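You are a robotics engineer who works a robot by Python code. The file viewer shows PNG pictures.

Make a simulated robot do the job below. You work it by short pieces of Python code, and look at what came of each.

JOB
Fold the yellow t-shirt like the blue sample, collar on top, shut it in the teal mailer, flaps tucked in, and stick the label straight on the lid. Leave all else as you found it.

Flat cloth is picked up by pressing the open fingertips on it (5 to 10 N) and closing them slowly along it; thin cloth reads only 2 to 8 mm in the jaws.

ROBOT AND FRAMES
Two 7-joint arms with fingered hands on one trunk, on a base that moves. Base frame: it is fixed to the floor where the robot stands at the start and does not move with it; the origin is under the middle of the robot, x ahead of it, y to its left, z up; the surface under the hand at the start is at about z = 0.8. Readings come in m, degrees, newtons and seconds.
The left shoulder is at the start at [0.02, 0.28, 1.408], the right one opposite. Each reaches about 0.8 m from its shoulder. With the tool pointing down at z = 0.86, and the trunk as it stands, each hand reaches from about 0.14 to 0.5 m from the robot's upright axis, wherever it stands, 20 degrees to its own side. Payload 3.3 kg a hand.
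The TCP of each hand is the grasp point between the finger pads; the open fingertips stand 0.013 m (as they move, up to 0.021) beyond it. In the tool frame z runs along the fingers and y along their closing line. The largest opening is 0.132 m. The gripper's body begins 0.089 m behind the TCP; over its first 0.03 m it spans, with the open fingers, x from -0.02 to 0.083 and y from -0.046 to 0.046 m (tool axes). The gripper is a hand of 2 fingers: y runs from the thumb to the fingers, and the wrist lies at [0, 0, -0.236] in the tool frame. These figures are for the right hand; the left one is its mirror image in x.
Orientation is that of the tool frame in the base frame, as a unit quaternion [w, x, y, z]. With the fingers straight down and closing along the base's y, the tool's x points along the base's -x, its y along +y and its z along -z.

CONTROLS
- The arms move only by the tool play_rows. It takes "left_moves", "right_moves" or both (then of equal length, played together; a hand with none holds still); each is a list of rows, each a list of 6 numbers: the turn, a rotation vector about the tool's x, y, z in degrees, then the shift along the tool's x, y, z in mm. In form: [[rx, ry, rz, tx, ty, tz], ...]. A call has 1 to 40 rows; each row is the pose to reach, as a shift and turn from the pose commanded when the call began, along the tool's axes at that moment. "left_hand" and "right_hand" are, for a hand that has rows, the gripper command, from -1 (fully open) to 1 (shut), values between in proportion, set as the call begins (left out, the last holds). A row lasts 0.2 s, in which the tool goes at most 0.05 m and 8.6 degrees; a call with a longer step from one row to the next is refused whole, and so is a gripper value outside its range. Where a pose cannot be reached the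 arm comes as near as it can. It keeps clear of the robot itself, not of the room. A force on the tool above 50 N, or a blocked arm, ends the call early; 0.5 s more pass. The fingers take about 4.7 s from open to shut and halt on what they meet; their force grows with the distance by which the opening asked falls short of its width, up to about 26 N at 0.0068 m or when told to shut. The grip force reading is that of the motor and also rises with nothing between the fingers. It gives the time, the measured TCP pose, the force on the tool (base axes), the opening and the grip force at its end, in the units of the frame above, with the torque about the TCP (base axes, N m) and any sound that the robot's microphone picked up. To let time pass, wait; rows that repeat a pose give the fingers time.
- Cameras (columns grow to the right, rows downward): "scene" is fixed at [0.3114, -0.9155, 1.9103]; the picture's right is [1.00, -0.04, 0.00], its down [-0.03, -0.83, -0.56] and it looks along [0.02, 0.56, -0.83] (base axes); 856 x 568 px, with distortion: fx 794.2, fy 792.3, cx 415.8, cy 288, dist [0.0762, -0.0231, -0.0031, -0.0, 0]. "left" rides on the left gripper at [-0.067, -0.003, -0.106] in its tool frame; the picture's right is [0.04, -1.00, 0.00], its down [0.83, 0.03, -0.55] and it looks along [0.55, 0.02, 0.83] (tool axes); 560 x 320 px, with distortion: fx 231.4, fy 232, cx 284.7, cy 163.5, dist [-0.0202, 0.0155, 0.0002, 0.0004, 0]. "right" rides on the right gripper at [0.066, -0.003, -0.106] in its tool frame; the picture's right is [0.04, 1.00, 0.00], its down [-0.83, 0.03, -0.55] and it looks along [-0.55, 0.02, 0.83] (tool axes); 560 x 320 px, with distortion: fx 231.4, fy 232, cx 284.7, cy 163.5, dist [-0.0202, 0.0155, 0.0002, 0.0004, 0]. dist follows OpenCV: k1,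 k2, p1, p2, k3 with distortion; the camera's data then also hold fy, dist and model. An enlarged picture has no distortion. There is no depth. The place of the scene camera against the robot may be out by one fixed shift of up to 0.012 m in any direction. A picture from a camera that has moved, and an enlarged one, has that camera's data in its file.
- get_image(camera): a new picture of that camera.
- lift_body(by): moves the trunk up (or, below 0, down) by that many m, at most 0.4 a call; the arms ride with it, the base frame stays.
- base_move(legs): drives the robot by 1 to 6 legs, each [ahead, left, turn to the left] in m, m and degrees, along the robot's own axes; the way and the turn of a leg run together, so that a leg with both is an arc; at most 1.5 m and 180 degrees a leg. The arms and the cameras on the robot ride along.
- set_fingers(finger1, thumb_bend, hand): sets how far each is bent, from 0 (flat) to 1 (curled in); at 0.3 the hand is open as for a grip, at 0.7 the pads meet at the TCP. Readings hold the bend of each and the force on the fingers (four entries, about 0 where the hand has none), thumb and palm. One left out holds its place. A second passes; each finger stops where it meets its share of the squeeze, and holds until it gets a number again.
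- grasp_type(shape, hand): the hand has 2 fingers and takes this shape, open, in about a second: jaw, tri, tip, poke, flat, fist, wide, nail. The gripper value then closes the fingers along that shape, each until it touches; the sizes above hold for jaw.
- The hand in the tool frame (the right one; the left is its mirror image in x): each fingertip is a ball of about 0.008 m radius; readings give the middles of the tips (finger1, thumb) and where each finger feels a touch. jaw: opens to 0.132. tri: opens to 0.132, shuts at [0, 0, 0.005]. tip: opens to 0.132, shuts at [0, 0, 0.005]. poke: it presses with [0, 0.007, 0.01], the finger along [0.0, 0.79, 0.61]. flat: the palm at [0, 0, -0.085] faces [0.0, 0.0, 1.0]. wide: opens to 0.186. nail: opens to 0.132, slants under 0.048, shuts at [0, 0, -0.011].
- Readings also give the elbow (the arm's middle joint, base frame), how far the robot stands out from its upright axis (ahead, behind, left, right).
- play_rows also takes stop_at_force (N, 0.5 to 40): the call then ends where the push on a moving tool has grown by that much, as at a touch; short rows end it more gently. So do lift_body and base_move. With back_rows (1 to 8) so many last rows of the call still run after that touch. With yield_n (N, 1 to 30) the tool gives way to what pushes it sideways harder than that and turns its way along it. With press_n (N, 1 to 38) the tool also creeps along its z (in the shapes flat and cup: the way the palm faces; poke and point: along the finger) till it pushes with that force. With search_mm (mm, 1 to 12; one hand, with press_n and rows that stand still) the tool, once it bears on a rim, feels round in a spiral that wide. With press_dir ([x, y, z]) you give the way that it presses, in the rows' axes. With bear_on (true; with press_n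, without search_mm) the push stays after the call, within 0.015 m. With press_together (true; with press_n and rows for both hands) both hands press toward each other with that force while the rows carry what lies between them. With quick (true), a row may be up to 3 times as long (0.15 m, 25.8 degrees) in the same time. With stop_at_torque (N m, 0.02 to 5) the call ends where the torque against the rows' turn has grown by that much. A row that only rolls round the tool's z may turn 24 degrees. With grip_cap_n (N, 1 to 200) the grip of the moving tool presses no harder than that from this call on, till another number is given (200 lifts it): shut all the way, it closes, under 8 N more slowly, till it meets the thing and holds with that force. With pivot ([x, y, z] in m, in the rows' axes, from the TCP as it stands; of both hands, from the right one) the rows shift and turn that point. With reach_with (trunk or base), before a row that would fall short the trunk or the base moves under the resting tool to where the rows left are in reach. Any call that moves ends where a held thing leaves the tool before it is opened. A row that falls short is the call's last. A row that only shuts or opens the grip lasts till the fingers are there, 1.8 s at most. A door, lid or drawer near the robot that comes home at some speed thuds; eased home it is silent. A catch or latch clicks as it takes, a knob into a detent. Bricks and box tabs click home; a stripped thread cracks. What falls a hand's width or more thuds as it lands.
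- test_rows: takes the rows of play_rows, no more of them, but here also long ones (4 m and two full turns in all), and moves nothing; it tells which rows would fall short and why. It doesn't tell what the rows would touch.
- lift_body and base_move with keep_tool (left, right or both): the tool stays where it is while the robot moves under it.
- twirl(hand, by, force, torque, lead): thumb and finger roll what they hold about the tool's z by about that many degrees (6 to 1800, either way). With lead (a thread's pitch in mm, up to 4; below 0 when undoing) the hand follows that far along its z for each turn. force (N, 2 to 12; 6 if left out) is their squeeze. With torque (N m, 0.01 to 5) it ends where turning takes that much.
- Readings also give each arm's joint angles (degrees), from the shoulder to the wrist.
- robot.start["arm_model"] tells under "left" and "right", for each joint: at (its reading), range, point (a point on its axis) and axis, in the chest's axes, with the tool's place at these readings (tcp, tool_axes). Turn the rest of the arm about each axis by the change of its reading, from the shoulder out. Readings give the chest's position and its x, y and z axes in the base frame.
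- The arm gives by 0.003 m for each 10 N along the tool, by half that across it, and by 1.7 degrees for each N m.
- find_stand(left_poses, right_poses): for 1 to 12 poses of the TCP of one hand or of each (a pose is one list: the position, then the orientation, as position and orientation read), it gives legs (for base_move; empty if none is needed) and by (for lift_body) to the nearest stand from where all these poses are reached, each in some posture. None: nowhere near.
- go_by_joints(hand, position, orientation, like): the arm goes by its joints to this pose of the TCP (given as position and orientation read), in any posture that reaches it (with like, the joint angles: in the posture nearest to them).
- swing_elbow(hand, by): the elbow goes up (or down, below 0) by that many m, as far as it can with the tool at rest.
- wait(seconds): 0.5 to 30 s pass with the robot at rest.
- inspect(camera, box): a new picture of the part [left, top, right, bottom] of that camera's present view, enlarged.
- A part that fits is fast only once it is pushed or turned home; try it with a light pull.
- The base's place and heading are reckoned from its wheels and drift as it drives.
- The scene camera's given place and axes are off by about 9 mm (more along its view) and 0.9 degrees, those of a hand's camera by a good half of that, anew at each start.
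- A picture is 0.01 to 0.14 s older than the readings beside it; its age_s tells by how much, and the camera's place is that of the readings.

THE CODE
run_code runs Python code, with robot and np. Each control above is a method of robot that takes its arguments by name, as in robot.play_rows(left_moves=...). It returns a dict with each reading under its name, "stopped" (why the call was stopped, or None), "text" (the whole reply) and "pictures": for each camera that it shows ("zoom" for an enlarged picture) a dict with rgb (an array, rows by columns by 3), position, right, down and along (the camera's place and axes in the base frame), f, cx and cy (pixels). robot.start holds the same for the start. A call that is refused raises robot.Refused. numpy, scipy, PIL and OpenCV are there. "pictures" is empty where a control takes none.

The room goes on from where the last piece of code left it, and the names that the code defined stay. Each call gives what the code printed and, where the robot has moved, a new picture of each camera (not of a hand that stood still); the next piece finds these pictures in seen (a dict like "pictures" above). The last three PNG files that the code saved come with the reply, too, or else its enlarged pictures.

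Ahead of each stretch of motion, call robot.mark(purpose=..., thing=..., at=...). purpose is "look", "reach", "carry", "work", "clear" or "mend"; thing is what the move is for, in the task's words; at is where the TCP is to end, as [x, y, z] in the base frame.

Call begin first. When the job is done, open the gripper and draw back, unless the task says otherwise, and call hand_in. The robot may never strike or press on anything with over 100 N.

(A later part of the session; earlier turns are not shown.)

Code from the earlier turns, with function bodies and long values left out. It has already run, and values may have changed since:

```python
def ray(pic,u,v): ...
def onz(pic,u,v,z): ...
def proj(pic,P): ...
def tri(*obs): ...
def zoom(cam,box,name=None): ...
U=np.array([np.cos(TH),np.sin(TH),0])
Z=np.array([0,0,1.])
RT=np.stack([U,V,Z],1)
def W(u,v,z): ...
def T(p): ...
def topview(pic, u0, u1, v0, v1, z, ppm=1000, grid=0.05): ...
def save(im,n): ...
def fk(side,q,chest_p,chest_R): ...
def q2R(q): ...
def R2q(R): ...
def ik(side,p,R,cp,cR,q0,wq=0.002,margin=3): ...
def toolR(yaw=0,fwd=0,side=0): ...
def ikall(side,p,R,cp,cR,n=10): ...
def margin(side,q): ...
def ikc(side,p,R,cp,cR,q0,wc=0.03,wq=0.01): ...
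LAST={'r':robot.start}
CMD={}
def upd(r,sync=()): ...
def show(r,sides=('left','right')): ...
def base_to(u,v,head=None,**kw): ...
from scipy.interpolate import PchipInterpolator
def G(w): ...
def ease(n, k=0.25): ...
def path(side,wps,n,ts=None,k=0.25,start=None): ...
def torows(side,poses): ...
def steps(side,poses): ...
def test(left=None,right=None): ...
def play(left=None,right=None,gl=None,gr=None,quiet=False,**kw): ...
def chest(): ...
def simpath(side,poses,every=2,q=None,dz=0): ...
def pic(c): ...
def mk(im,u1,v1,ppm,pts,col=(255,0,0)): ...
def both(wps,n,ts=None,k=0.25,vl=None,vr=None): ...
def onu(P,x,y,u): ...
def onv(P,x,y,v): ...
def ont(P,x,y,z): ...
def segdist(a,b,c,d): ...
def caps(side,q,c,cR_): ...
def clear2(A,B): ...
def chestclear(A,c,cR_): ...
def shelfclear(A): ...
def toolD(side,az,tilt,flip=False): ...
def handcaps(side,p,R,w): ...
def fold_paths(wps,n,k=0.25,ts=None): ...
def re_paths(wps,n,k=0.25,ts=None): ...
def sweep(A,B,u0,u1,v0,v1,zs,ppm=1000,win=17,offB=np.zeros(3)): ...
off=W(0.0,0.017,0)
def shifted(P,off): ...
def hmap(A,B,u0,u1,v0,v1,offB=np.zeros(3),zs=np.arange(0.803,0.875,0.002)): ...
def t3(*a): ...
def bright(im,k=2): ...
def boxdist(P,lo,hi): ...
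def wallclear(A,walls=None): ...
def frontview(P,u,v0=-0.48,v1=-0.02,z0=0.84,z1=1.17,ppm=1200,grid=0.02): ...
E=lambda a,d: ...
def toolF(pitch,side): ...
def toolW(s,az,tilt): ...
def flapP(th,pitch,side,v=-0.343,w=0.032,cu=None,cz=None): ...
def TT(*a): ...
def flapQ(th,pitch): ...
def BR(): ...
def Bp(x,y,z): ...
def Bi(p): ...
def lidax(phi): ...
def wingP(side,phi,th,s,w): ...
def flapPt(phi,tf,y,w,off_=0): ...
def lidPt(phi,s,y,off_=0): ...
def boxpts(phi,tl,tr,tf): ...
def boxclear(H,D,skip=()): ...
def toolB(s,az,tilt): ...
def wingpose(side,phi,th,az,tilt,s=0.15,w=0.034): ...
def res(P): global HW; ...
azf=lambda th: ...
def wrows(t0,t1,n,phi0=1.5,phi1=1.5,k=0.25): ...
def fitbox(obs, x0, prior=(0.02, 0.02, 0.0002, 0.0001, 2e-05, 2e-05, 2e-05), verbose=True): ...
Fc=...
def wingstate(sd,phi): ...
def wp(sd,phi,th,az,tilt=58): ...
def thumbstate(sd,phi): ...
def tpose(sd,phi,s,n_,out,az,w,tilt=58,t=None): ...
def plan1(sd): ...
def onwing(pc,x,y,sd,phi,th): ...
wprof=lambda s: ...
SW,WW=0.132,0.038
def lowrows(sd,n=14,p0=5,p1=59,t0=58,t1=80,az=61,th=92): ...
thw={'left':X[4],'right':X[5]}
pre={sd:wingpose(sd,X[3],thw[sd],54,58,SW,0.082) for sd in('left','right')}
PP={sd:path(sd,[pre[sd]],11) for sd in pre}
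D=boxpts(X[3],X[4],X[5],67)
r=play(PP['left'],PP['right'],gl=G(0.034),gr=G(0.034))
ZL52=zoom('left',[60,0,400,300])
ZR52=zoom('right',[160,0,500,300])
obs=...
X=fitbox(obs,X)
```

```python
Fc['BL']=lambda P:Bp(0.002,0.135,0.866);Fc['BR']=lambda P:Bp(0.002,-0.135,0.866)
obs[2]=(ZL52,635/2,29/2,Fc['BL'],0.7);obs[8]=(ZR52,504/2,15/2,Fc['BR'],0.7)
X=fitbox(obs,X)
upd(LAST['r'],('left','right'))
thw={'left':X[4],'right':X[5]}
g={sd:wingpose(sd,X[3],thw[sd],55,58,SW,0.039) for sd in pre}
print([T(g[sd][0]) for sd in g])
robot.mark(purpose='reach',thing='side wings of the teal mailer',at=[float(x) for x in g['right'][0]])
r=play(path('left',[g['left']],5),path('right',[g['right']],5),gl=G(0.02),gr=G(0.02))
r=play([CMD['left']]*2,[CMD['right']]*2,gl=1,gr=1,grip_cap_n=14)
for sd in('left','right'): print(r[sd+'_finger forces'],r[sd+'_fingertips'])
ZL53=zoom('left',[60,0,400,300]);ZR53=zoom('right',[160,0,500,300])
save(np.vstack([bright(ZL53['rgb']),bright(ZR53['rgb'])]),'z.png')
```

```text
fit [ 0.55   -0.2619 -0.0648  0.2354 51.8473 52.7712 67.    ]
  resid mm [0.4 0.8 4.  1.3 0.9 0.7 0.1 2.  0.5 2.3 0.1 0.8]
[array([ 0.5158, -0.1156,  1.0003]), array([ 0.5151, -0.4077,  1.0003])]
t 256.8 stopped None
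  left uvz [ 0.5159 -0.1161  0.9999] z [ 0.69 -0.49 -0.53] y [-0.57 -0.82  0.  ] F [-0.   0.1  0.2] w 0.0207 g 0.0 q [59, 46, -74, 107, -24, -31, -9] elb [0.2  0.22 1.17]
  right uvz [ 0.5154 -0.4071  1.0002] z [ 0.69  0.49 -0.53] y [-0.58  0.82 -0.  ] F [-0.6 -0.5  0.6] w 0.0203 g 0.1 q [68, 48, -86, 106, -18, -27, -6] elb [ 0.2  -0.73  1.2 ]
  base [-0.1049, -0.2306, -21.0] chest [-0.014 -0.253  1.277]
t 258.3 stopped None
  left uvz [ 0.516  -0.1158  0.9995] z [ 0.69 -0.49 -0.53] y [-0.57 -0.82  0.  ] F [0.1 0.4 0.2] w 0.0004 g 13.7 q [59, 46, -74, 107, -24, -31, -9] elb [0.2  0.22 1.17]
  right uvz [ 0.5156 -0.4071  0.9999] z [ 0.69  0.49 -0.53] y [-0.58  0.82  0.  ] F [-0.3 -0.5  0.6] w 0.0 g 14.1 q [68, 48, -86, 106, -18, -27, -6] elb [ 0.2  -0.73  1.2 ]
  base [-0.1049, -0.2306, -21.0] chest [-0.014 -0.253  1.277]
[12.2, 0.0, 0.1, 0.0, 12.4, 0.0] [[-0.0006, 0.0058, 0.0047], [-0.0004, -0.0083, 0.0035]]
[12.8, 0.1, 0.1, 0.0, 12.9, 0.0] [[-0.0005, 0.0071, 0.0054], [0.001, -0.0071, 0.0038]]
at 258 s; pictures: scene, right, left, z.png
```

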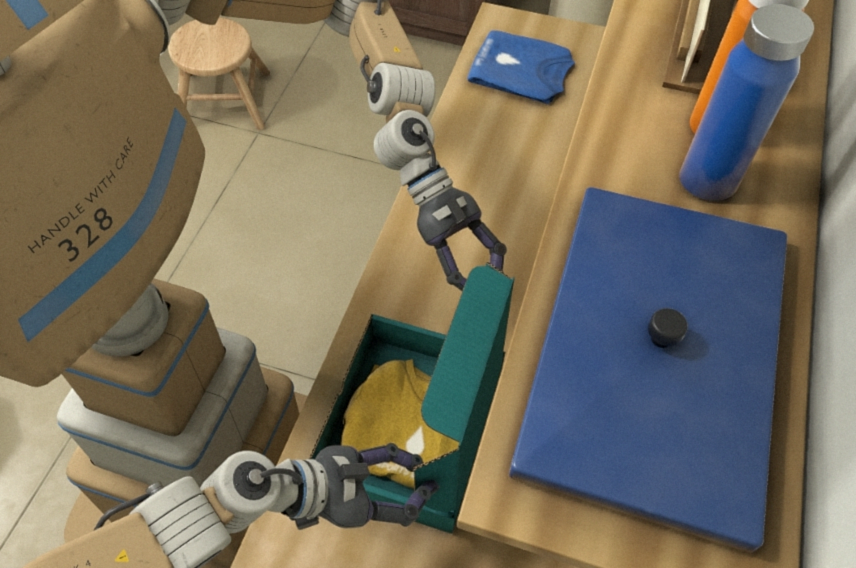

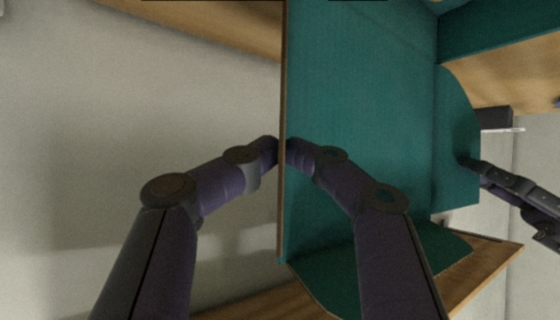

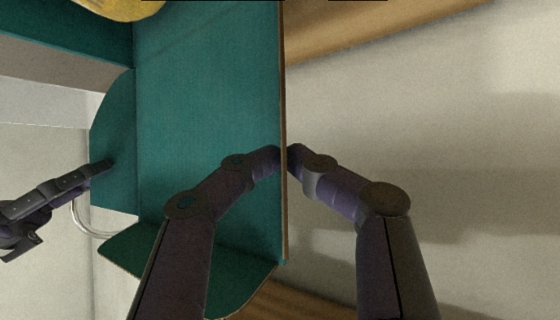

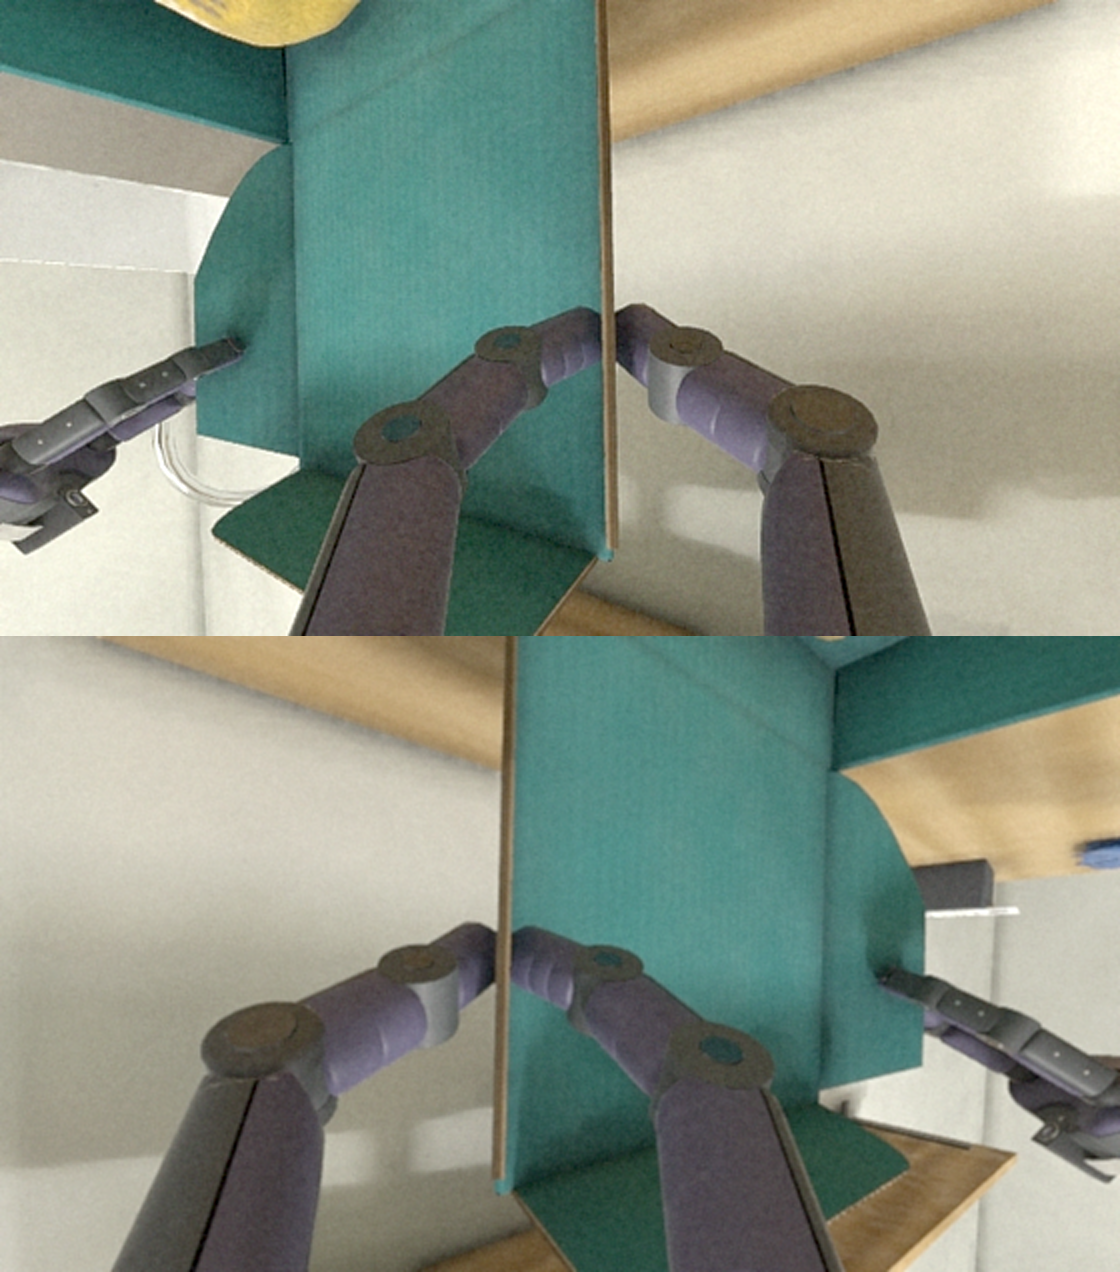

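```python
obs=[(ZL53,613/2,546/2,Fc['wcL'],1),(ZL53,605/2,560/2,Fc['crL'],1),(ZL53,290/2,143/2,Fc['hR'],0.5),(ZL53,195/2,279/2,Fc['wkR'],0.5),(ZL53,198/2,436/2,Fc['wcR'],0.5),(ZL53,300/2,469/2,Fc['crR'],0.5),
(ZR53,497/2,542/2,Fc['wcR'],1),(ZR53,503/2,558/2,Fc['crR'],1),(ZR53,834/2,134/2,Fc['hL'],0.5),(ZR53,925/2,273/2,Fc['wkL'],0.5),(ZR53,921/2,430/2,Fc['wcL'],0.5),(ZR53,818/2,467/2,Fc['crL'],0.5)]
X=fitbox(obs,X)
upd(LAST['r'],('left','right'))
ST={sd:wingstate(sd,X[3]) for sd in('left','right')};print(ST)
def wp(sd,phi,th,az,tilt):
    R=toolB(sd,az,tilt);return wingP(sd,phi,th,ST[sd]['s'],ST[sd]['w'])-R@ST[sd]['mid'],R
n=13;x=ease(n)
THC=96
def rowsA(sd):
    th=PchipInterpolator([0,0.55,1],[ST[sd]['th'],THC-3,THC])(x);phi=PchipInterpolator([0,0.3,1],[X[3],X[3]+3,32])(x)
    return [wp(sd,phi[i],th[i],np.interp(x[i],[0,0.5,1],[55,63,62]),np.interp(phi[i],[5,59],[58,80])) for i in range(n)]
PL,PR=rowsA('left'),rowsA('right');print(steps('left',PL),steps('right',PR))
robot.mark(purpose='work',thing='lid and side wings of the teal mailer',at=[float(v) for v in PR[-1][0]])
r=play(PL,PR)
for sd in('left','right'): print(r[sd+'_finger forces'],r[sd+'_fingertips'])
ZL54=zoom('left',[60,0,400,300]);ZR54=zoom('right',[160,0,500,300])
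save(np.vstack([bright(ZL54['rgb']),bright(ZR54['rgb'])]),'z.png')
zs8=zoom('scene',[270,230,540,560]); save(bright(zs8['rgb'],1),'zs.png')
```

```text
fit [ 0.5481 -0.2638  0.5201  0.5329 49.6991 52.6288 67.    ]
  resid mm [1.5 0.8 0.9 0.3 1.7 1.2 1.4 0.4 1.4 1.4 0.5 0.5]
{'left': {'s': np.float64(0.13114352677152133), 'w': np.float64(0.037907607213546426), 'th': np.float64(43.66683710401321), 'mid': array([-0.0005, -0.0013,  0.0041]), 'az': np.float64(54.43037724804298)}, 'right': {'s': np.float64(0.13152269144762188), 'w': np.float64(0.036111027726802906), 'th': np.float64(54.72252769811274), 'mid': array([0.0003, 0.    , 0.0046]), 'az': np.float64(55.372822564997136)}}
(np.float64(0.0114), np.float64(1.9)) (np.float64(0.0114), np.float64(1.9))
t 261.3 stopped None
  left uvz [ 0.4424 -0.1449  0.962 ] z [ 0.84 -0.42 -0.35] y [-0.45 -0.89 -0.01] F [-1.7  6.1  4.9] w 0.0008 g 14.0 q [38, 41, -88, 116, 35, -42, -49] elb [0.15 0.2  1.09]
  right uvz [ 0.4449 -0.3854  0.9629] z [ 0.82  0.44 -0.36] y [-0.47  0.88  0.  ] F [-1.  -5.8  3.9] w 0.0 g 13.7 q [47, 46, -97, 116, 32, -38, -39] elb [ 0.16 -0.72  1.12]
  base [-0.1049, -0.2306, -21.0] chest [-0.016 -0.253  1.277]
[14.7, 0.1, 0.1, 0.1, 21.0, 0.1] [[0.0002, 0.0075, 0.0065], [0.0004, -0.008, 0.0027]]
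[15.2, 0.0, 0.1, 0.1, 20.3, 0.1] [[-0.0006, 0.0077, 0.006], [0.0002, -0.0064, 0.0033]]
at 261 s; pictures: scene, right, left, z.png, zs.png
```

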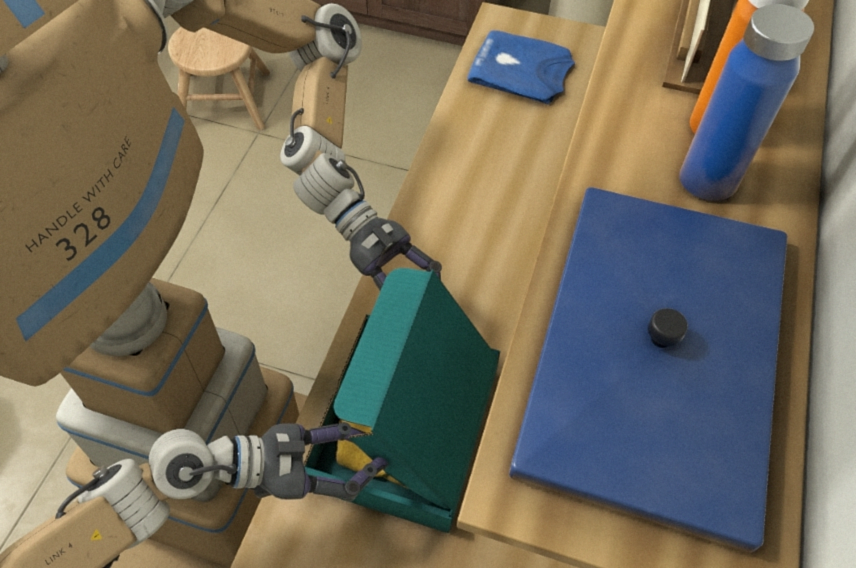

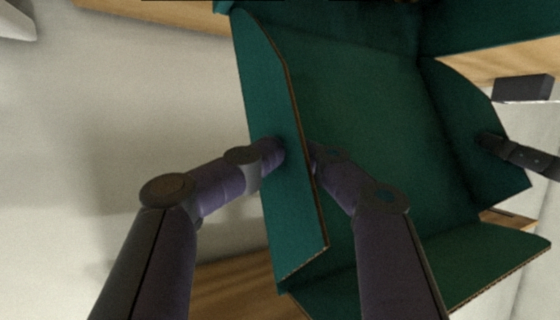

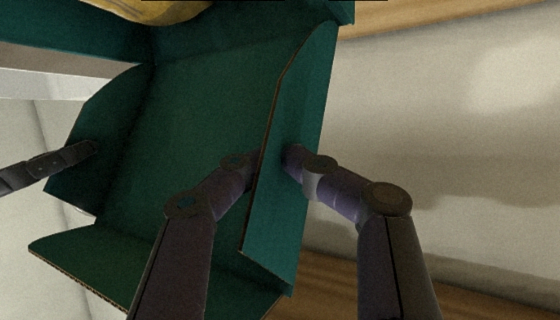

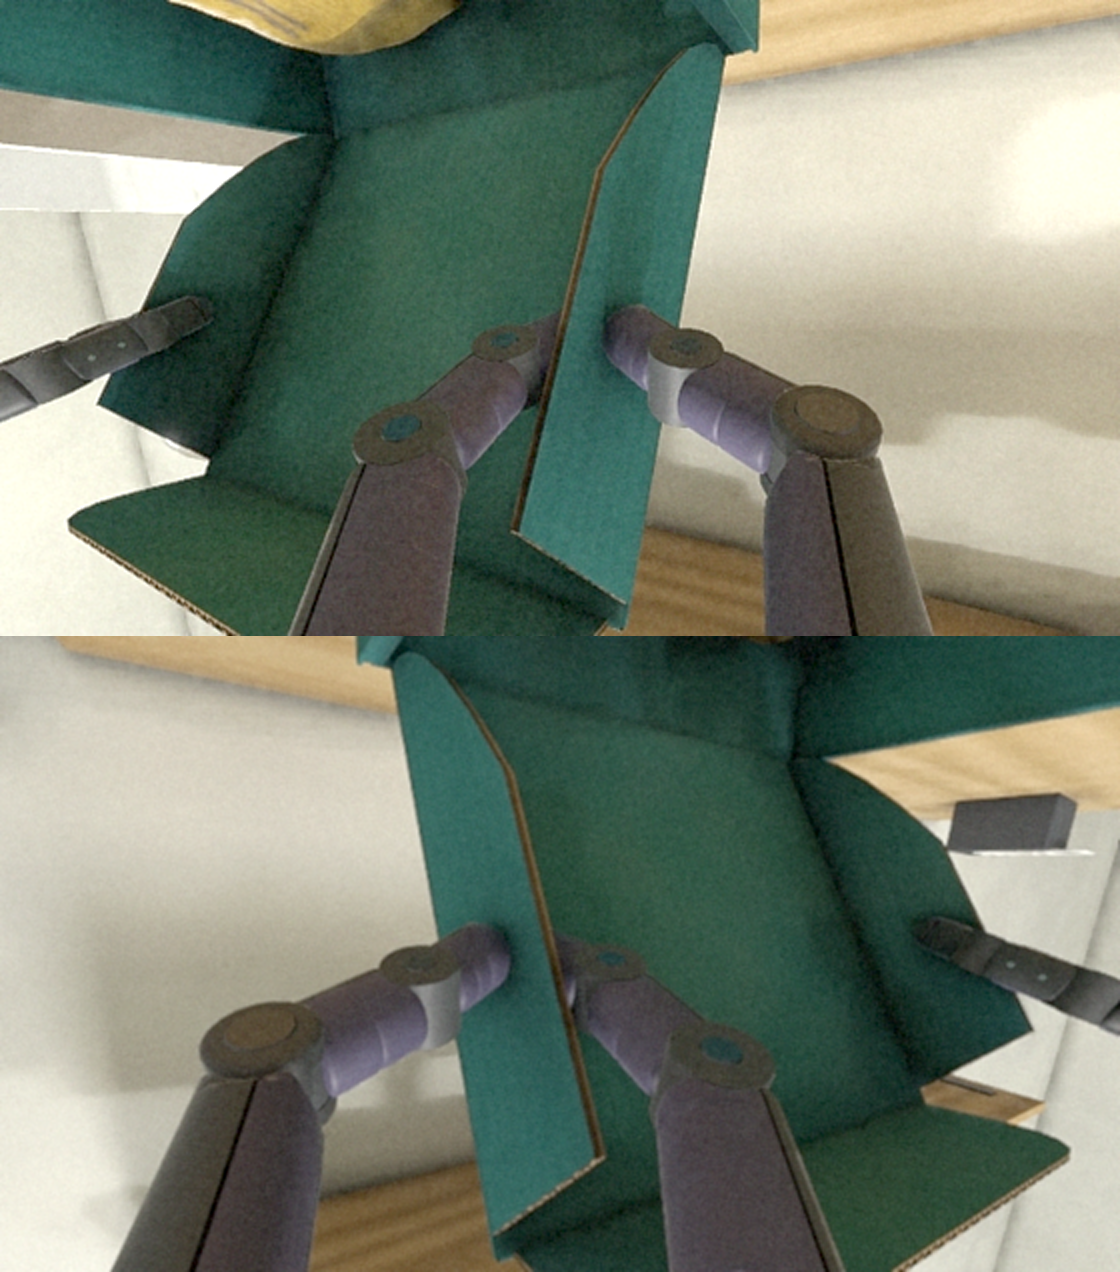

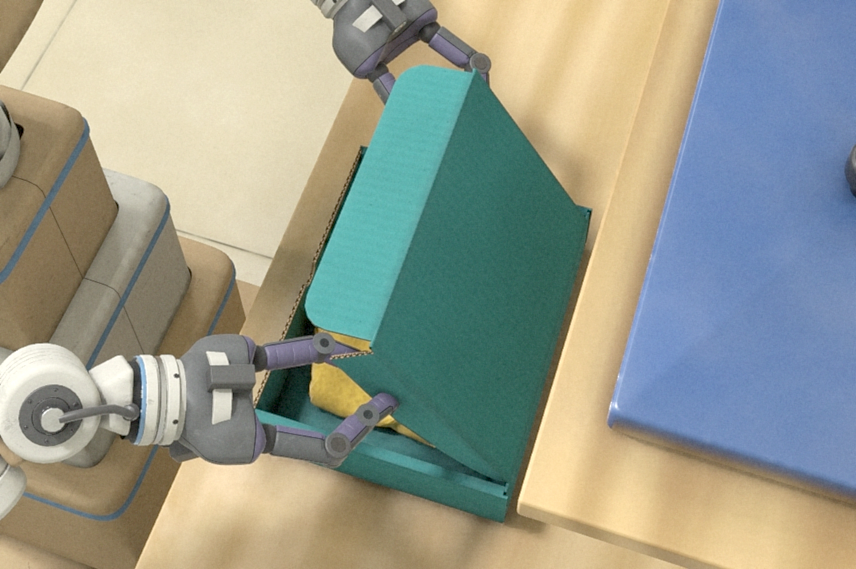

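```python
obs=[(ZL54,517/2,531/2,Fc['wcL'],1),(ZL54,620/2,628/2,Fc['crL'],1),(ZL54,598/2,170/2,Fc['wkL'],0.7),(ZL54,758/2,50/2,Fc['BL'],0.5),(ZL54,333/2,137/2,Fc['hR'],0.5),(ZL54,184/2,219/2,Fc['wkR'],0.5),(ZL54,99/2,404/2,Fc['wcR'],0.5),(ZL54,207/2,474/2,Fc['crR'],0.5),
(ZR54,602/2,521/2,Fc['wcR'],1),(ZR54,503/2,623/2,Fc['crR'],1),(ZR54,512/2,135/2,Fc['wkR'],0.7),(ZR54,358/2,28/2,Fc['BR'],0.5),(ZR54,792/2,124/2,Fc['hL'],0.5),(ZR54,946/2,212/2,Fc['wkL'],0.5),(ZR54,1032/2,392/2,Fc['wcL'],0.5),(ZR54,922/2,466/2,Fc['crL'],0.5)]
X=fitbox(obs,[X[0],X[1],X[2],31,98,98,67])
upd(LAST['r'],('left','right'))
ST={sd:wingstate(sd,X[3]) for sd in('left','right')};print(ST)
print([T(r[sd+'_ft_torque']) for sd in ST])
```

```text
fit [ 0.5453 -0.264   0.8302 30.2852 95.0416 93.7839 67.    ]
  resid mm [0.9 1.7 1.7 2.5 1.9 1.1 1.2 0.5 1.  1.3 3.3 1.3 3.7 1.4 1.1 1.4]
{'left': {'s': np.float64(0.13069747959596903), 'w': np.float64(0.03611743704146183), 'th': np.float64(92.06813597846508), 'mid': array([ 0.0003, -0.0003,  0.0046]), 'az': np.float64(62.465417087758695)}, 'right': {'s': np.float64(0.13210576382438402), 'w': np.float64(0.037071023267066204), 'th': np.float64(94.06380037913202), 'mid': array([-0.0002,  0.0006,  0.0046]), 'az': np.float64(62.55623061878964)}}
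[array([ 0.056 , -0.0645,  0.21  ]), array([ 0.0221, -0.0878,  0.01  ])]
at 261 s; pictures: none, as the robot has not moved
```

```python
n=10;x=ease(n);PHE=60
def rowsB(sd):
    t0=np.degrees(np.arccos(-CMD[sd][1][2,2]))
    return [wp(sd,X[3]+(PHE-X[3])*f,ST[sd]['th']+0.5*f,ST[sd]['az']-1.5*f,t0+(81-t0)*f) for f in x]
PL,PR=rowsB('left'),rowsB('right')
D=boxpts(PHE,94,94,67)
for sd,P in(('left',PL),('right',PR)): print(boxclear(handcaps(sd,*P[-1],0.002),D,skip=[('f1','w'+sd[0]),('t1','w'+sd[0])]))
robot.mark(purpose='work',thing='lid and side wings of the teal mailer',at=[float(v) for v in PR[-1][0]])
r=play(PL,PR)
for sd in('left','right'): print(r[sd+'_finger forces'],r[sd+'_fingertips'],T(r[sd+'_ft_torque']))
ZL55=zoom('left',[60,0,460,320]);ZR55=zoom('right',[100,0,500,320])
save(np.vstack([bright(ZL55['rgb']),bright(ZR55['rgb'])]),'z.png')
zs9=zoom('scene',[270,260,540,560]); save(bright(zs9['rgb'],1),'zs.png')
```

```text
{'lid': (0.024, 't1'), 'flap': (0.013, 'f3'), 'wl': (0.004, 'f2'), 'wr': (0.197, 'f3'), 'walls': (0.024, 't1')}
{'lid': (0.025, 't1'), 'flap': (0.012, 'f3'), 'wl': (0.197, 'f3'), 'wr': (0.004, 'f2'), 'walls': (0.024, 't1')}
t 263.6 stopped None
  left uvz [ 0.4078 -0.146   0.8995] z [ 0.87 -0.47 -0.16] y [-0.47 -0.88  0.  ] F [0.1 4.8 1.1] w 0.0 g 14.3 q [25, 35, -94, 98, 53, -14, -54] elb [0.11 0.17 1.05]
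  right uvz [ 0.4108 -0.3852  0.8999] z [ 0.86  0.49 -0.15] y [-0.49  0.87 -0.  ] F [-0.6 -5.1  3.1] w 0.0 g 13.9 q [30, 39, -100, 97, 53, -12, -48] elb [ 0.12 -0.69  1.06]
  base [-0.1049, -0.2307, -21.0] chest [-0.016 -0.253  1.278]
[14.5, 0.1, 0.0, 0.1, 19.1, 0.1] [[0.0002, 0.0075, 0.0065], [0.0004, -0.0082, 0.0043]] [ 0.0325 -0.1159  0.16  ]
[15.6, 0.0, 0.0, 0.0, 19.9, 0.1] [[-0.0006, 0.0077, 0.006], [-0.0003, -0.0055, 0.0044]] [ 0.0221 -0.0878 -0.02  ]
at 264 s; pictures: scene, right, left, z.png, zs.png
```

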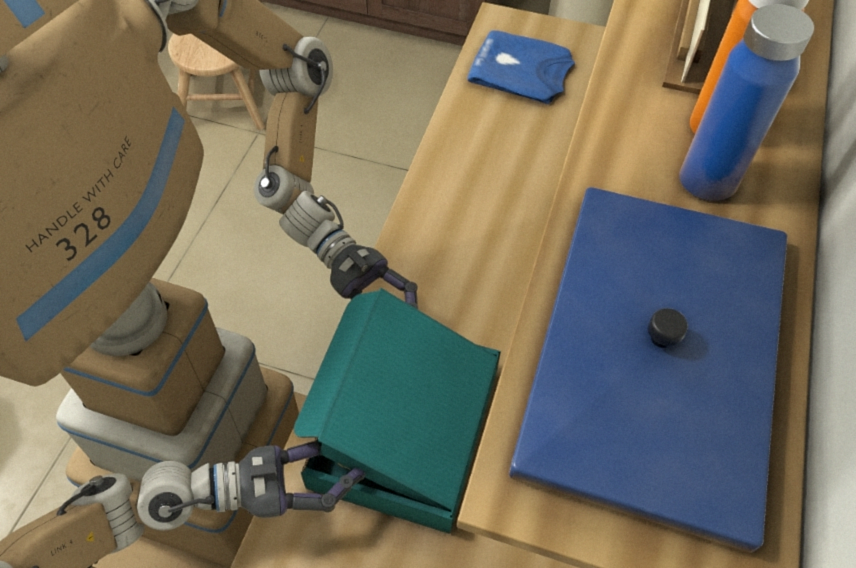

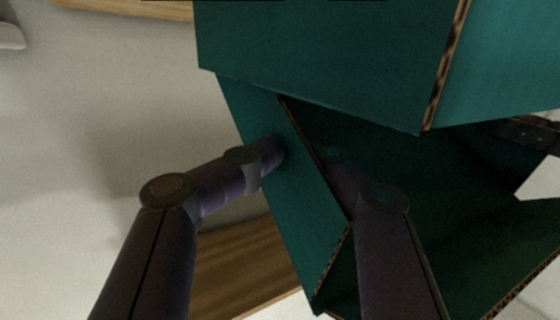

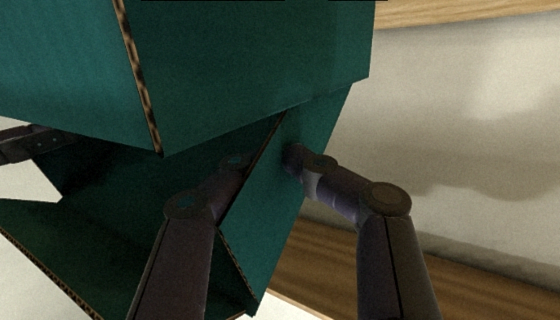

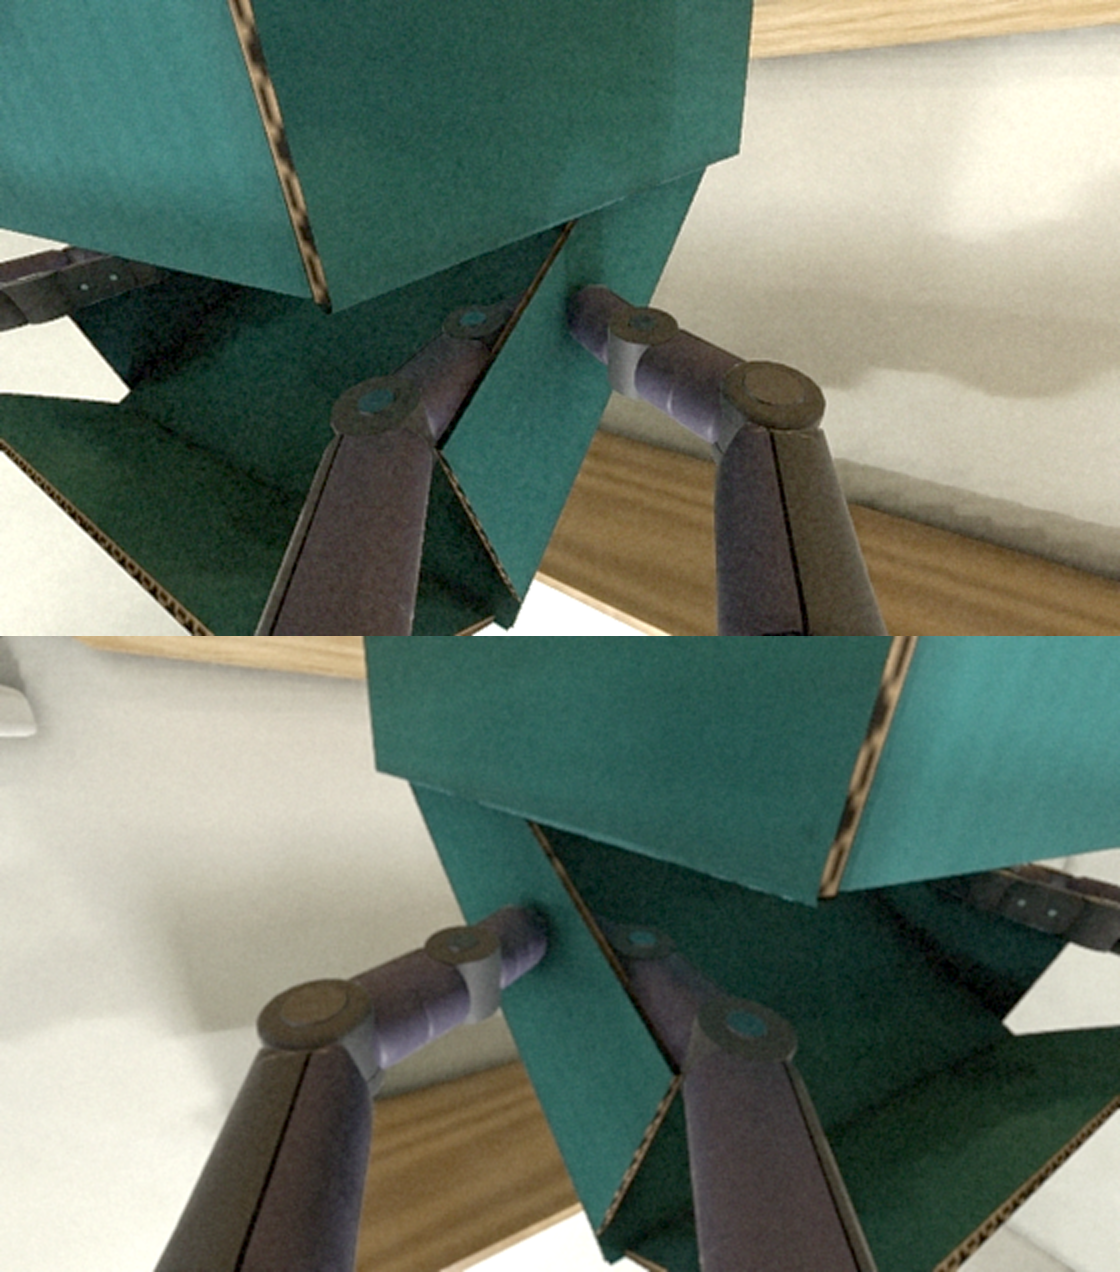

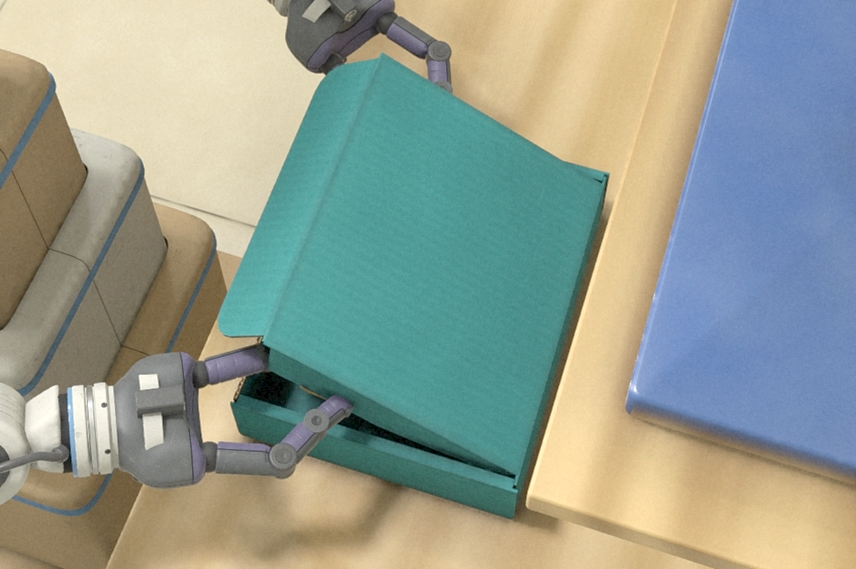

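```python
Ss9=shifted(zs9,off)
Fc['FLo']=lambda P:Bp(-0.2145,0.135,0.866);Fc['FRo']=lambda P:Bp(-0.2145,-0.135,0.866)
obs=[(ZL55,440/2,447/2,Fc['wcL'],1),(ZL55,510/2,627/2,Fc['crL'],1),(ZL55,739/2,153/2,Fc['BL'],0.6),(ZL55,332/2,311/2,Fc['FLo'],0.8),(ZL55,122/2,403/2,Fc['crR'],0.4),
(ZR55,677/2,437/2,Fc['wcR'],1),(ZR55,610/2,625/2,Fc['crR'],1),(ZR55,377/2,134/2,Fc['BR'],0.6),(ZR55,817/2,269/2,Fc['FRo'],0.8),(ZR55,1012/2,398/2,Fc['crL'],0.4)]
X=fitbox(obs,[X[0],X[1],X[2],60,94,94,67])
upd(LAST['r'],('left','right'))
ST={sd:wingstate(sd,X[3]) for sd in('left','right')};print(ST)
DJ=0.085
def clamp(phi,sf,y=-0.012,side=25,nf=0.033,nt=-0.009,d=DJ):
    es,n=lidax(phi);dn=nf-nt;ds=np.sqrt(d*d-dn*dn);cy=(ds*es+dn*n)/d
    z0=(-dn*es+ds*n)/d;z=np.cos(np.radians(side))*z0+np.sin(np.radians(side))*np.array([0,1,0])
    R=BR()@np.array([np.cross(cy,z),cy,z]).T
    mid=np.array([0,y,0.866])+sf*es+nf*n-cy*d/2
    return Bp(*mid)-0.005*R[:,2],R
p0,R0=CMD['right'];bu,bv=BR()[:,0],BR()[:,1]
cl0=clamp(X[3],0.245,nf=0.029,nt=-0.013)
print(T(cl0[0]),(RT.T@cl0[1]).round(2))
a=(p0-0.004*bv,R0)
wps=[(p0-0.035*bu-0.004*bv-0.002*Z,toolB('right',55,80)),(p0-0.062*bu-0.022*bv-0.003*Z,toolB('right',40,76)),(p0-0.068*bu-0.07*bv+0.012*Z,toolB('right',22,66)),(p0-0.06*bu-0.075*bv+0.09*Z,toolB('right',8,48)),(cl0[0]-0.06*bv+0.05*Z-0.004*bu,toolB('right',0,30)),(cl0[0]+0.03*Z,cl0[1]),cl0]
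PR=path('right',[a],3,k=0)+path('right',wps,25,start=a,k=0.12,ts=np.cumsum([3,3,3.2,3.5,4,3.2,2.2]))
print(steps('right',PR))
D=boxpts(X[3],94,86,67)
for i,(p,R) in enumerate(PR):
    w=min(DJ-0.016,max(0.002,0.0056*(i+1)-0.002));o=boxclear(handcaps('right',p,R,w),D);print(i,T(p).round(3),round(w,3),o['wr'],o['flap'],o['lid'],o['walls'])
q=simpath('right',PR,4)
```

```text
fit [ 0.5484 -0.2638  0.7848 59.85   97.7398 96.947  67.    ]
  resid mm [0.8 0.9 2.4 0.8 0.6 0.9 1.2 2.2 2.8 2.1]
{'left': {'s': np.float64(0.13248338492516665), 'w': np.float64(0.038960070589765), 'th': np.float64(93.78409903473401), 'mid': array([ 0.0003, -0.0004,  0.0054]), 'az': np.float64(60.97590107178568)}, 'right': {'s': np.float64(0.13383316370942044), 'w': np.float64(0.039134079809108505), 'th': np.float64(95.77771255055185), 'mid': array([-0.0004,  0.0011,  0.0052]), 'az': np.float64(61.33136213764954)}}
[ 0.3648 -0.2804  0.9681] [[ 0.01 -1.   -0.01]
 [-0.91 -0.01  0.42]
 [-0.42  0.01 -0.91]]
(np.float64(0.039), np.float64(6.3))
0 [ 0.411 -0.387  0.9  ] 0.004 (-0.005, 't1') (0.013, 'f3') (0.027, 't1') (0.023, 't1')
1 [ 0.411 -0.388  0.9  ] 0.009 (-0.002, 't1') (0.014, 'f3') (0.028, 't1') (0.023, 't1')
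2 [ 0.411 -0.389  0.9  ] 0.015 (0.002, 't1') (0.014, 'f3') (0.028, 't1') (0.023, 't1')
3 [ 0.407 -0.388  0.9  ] 0.02 (0.003, 't1') (0.014, 'f3') (0.03, 't1') (0.023, 't1')
4 [ 0.399 -0.387  0.899] 0.026 (0.004, 't1') (0.015, 'f3') (0.034, 't1') (0.022, 't1')
5 [ 0.388 -0.387  0.899] 0.032 (0.005, 't1') (0.018, 'f3') (0.039, 't1') (0.022, 't1')
6 [ 0.378 -0.389  0.898] 0.037 (0.008, 't1') (0.023, 'f2') (0.045, 't1') (0.022, 'f2')
7 [ 0.368 -0.393  0.898] 0.043 (0.013, 't1') (0.025, 'f2') (0.05, 't1') (0.022, 'f1')
8 [ 0.359 -0.399  0.897] 0.048 (0.019, 't1') (0.028, 'f2') (0.056, 't1') (0.02, 'f1')
9 [ 0.351 -0.406  0.897] 0.054 (0.026, 't1') (0.032, 'f1') (0.061, 't1') (0.021, 'f1')
10 [ 0.346 -0.416  0.898] 0.06 (0.035, 't1') (0.033, 'f1') (0.067, 't1') (0.024, 'f1')
11 [ 0.343 -0.435  0.902] 0.065 (0.05, 'f1') (0.037, 'f1') (0.075, 't1') (0.032, 'f1')
12 [ 0.343 -0.451  0.908] 0.069 (0.061, 'f1') (0.047, 'f1') (0.083, 't1') (0.046, 'f1')
13 [ 0.344 -0.457  0.917] 0.069 (0.067, 'f1') (0.05, 'f1') (0.081, 't1') (0.057, 'f1')
14 [ 0.346 -0.46   0.939] 0.069 (0.069, 't1') (0.05, 'f1') (0.074, 't1') (0.076, 'f1')
15 [ 0.349 -0.461  0.966] 0.069 (0.07, 't1') (0.058, 'f1') (0.07, 't1') (0.1, 'f1')
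16 [ 0.351 -0.461  0.987] 0.069 (0.071, 't1') (0.069, 'f1') (0.071, 't1') (0.12, 'f1')
17 [ 0.354 -0.452  0.998] 0.069 (0.064, 't1') (0.065, 't1') (0.064, 't1') (0.127, 'f1')
18 [ 0.357 -0.422  1.007] 0.069 (0.046, 't1') (0.046, 't1') (0.046, 't1') (0.129, 'f1')
19 [ 0.359 -0.383  1.014] 0.069 (0.04, 't1') (0.041, 't1') (0.04, 't1') (0.134, 't1')
20 [ 0.361 -0.349  1.018] 0.069 (0.057, 't1') (0.045, 't1') (0.044, 't1') (0.138, 'f1')
21 [ 0.363 -0.325  1.017] 0.069 (0.074, 't1') (0.045, 't1') (0.044, 't1') (0.137, 'f1')
22 [ 0.364 -0.301  1.012] 0.069 (0.091, 't1') (0.042, 't1') (0.04, 't1') (0.132, 'f1')
23 [ 0.365 -0.284  1.004] 0.069 (0.087, 'cam') (0.038, 't1') (0.034, 't1') (0.124, 'f1')
24 [ 0.365 -0.28   0.995] 0.069 (0.08, 'cam') (0.032, 'f1') (0.026, 't1') (0.115, 'f1')
25 [ 0.365 -0.28   0.983] 0.069 (0.068, 'cam') (0.023, 'f1') (0.016, 't1') (0.103, 'f1')
26 [ 0.365 -0.28   0.973] 0.069 (0.058, 'cam') (0.015, 'f1') (0.007, 't1') (0.093, 'f1')
27 [ 0.365 -0.28   0.968] 0.069 (0.053, 'cam') (0.011, 'f1') (0.003, 't1') (0.088, 'f1')
   3 [ 0.407 -0.388  0.9  ] [  31   40 -100   97   53  -10  -47] err 0.000 0.0 elb [ 0.11 -0.7   1.07] j5 [ 0.15 -0.55  0.94]
   7 [ 0.368 -0.393  0.898] [  33   48 -105  102   47   -3  -46] err 0.000 0.0 elb [ 0.11 -0.73  1.09] j5 [ 0.14 -0.59  0.95]
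   11 [ 0.343 -0.435  0.902] [  50   62 -110  103   22   15  -39] err 0.000 0.0 elb [ 0.11 -0.77  1.17] j5 [ 0.19 -0.67  1.01]
   15 [ 0.349 -0.461  0.966] [  82   67 -111  108  -21   23  -36] err 0.000 0.0 elb [ 0.13 -0.79  1.25] j5 [ 0.28 -0.69  1.16]
   19 [ 0.359 -0.383  1.014] [  99   44 -107  110  -44   16  -19] err 0.000 0.0 elb [ 0.22 -0.72  1.31] j5 [ 0.33 -0.56  1.26]
   23 [ 0.365 -0.284  1.004] [ 101   18 -106   98  -50   13   -7] err 0.000 0.0 elb [ 0.28 -0.6   1.32] j5 [ 0.35 -0.42  1.28]
   27 [ 0.365 -0.28   0.968] [  97   16 -109   95  -48   10   -9] err 0.000 0.0 elb [ 0.28 -0.59  1.3 ] j5 [ 0.36 -0.41  1.25]
at 264 s; pictures: none, as the robot has not moved
```

```python
cl0=clamp(X[3],0.245,nf=0.031,nt=-0.011)
wps[-1]=cl0
PR=path('right',[a],3,k=0)+path('right',wps,24,start=a,k=0.12,ts=np.cumsum([3,3,3.2,3.5,4,3.2,2.2]))
pl,Rl=CMD['left'];PL=path('left',[(pl+0.007*bv,Rl)],3,k=0);PL+=[PL[-1]]*(len(PR)-3)
print(steps('right',PR))
robot.mark(purpose='reach',thing='lid of the teal mailer',at=[float(v) for v in cl0[0]])
r=play(PL,PR,gr=G(DJ-0.016))
for sd in('left','right'): print(r[sd+'_finger forces'],r[sd+'_fingertips'])
R56=pic('right');L56=pic('left')
save(np.vstack([bright(L56['rgb']),bright(R56['rgb'])]),'z.png')
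zs10=zoom('scene',[270,260,540,560]); save(bright(zs10['rgb'],1),'zs.png')
```

```text
(np.float64(0.0392), np.float64(6.6))
t 269.5 stopped None
  left uvz [ 0.4071 -0.1403  0.8988] z [ 0.87 -0.47 -0.16] y [-0.48 -0.88  0.  ] F [ 0.4 -0.4  2.6] w 0.0 g 14.1 q [25, 36, -94, 98, 52, -13, -54] elb [0.11 0.17 1.05]
  right uvz [ 0.3632 -0.2785  0.9651] z [-0.02  0.42 -0.91] y [-1.   -0.02  0.01] F [0.  0.2 0.8] w 0.0683 g 0.1 q [98, 15, -110, 95, -46, 11, -8] elb [ 0.29 -0.59  1.3 ]
  base [-0.1049, -0.2306, -21.0] chest [-0.015 -0.252  1.278]
[16.1, 0.1, 0.0, 0.0, 15.8, 0.0] [[0.0009, 0.0067, 0.005], [0.0004, -0.0082, 0.0043]]
[0.0, 0.0, 0.0, 0.1, 0.1, 0.0] [[0.0004, 0.0417, 0.0044], [0.0003, -0.0434, 0.0044]]
at 269 s; pictures: scene, right, left, z.png, zs.png
```

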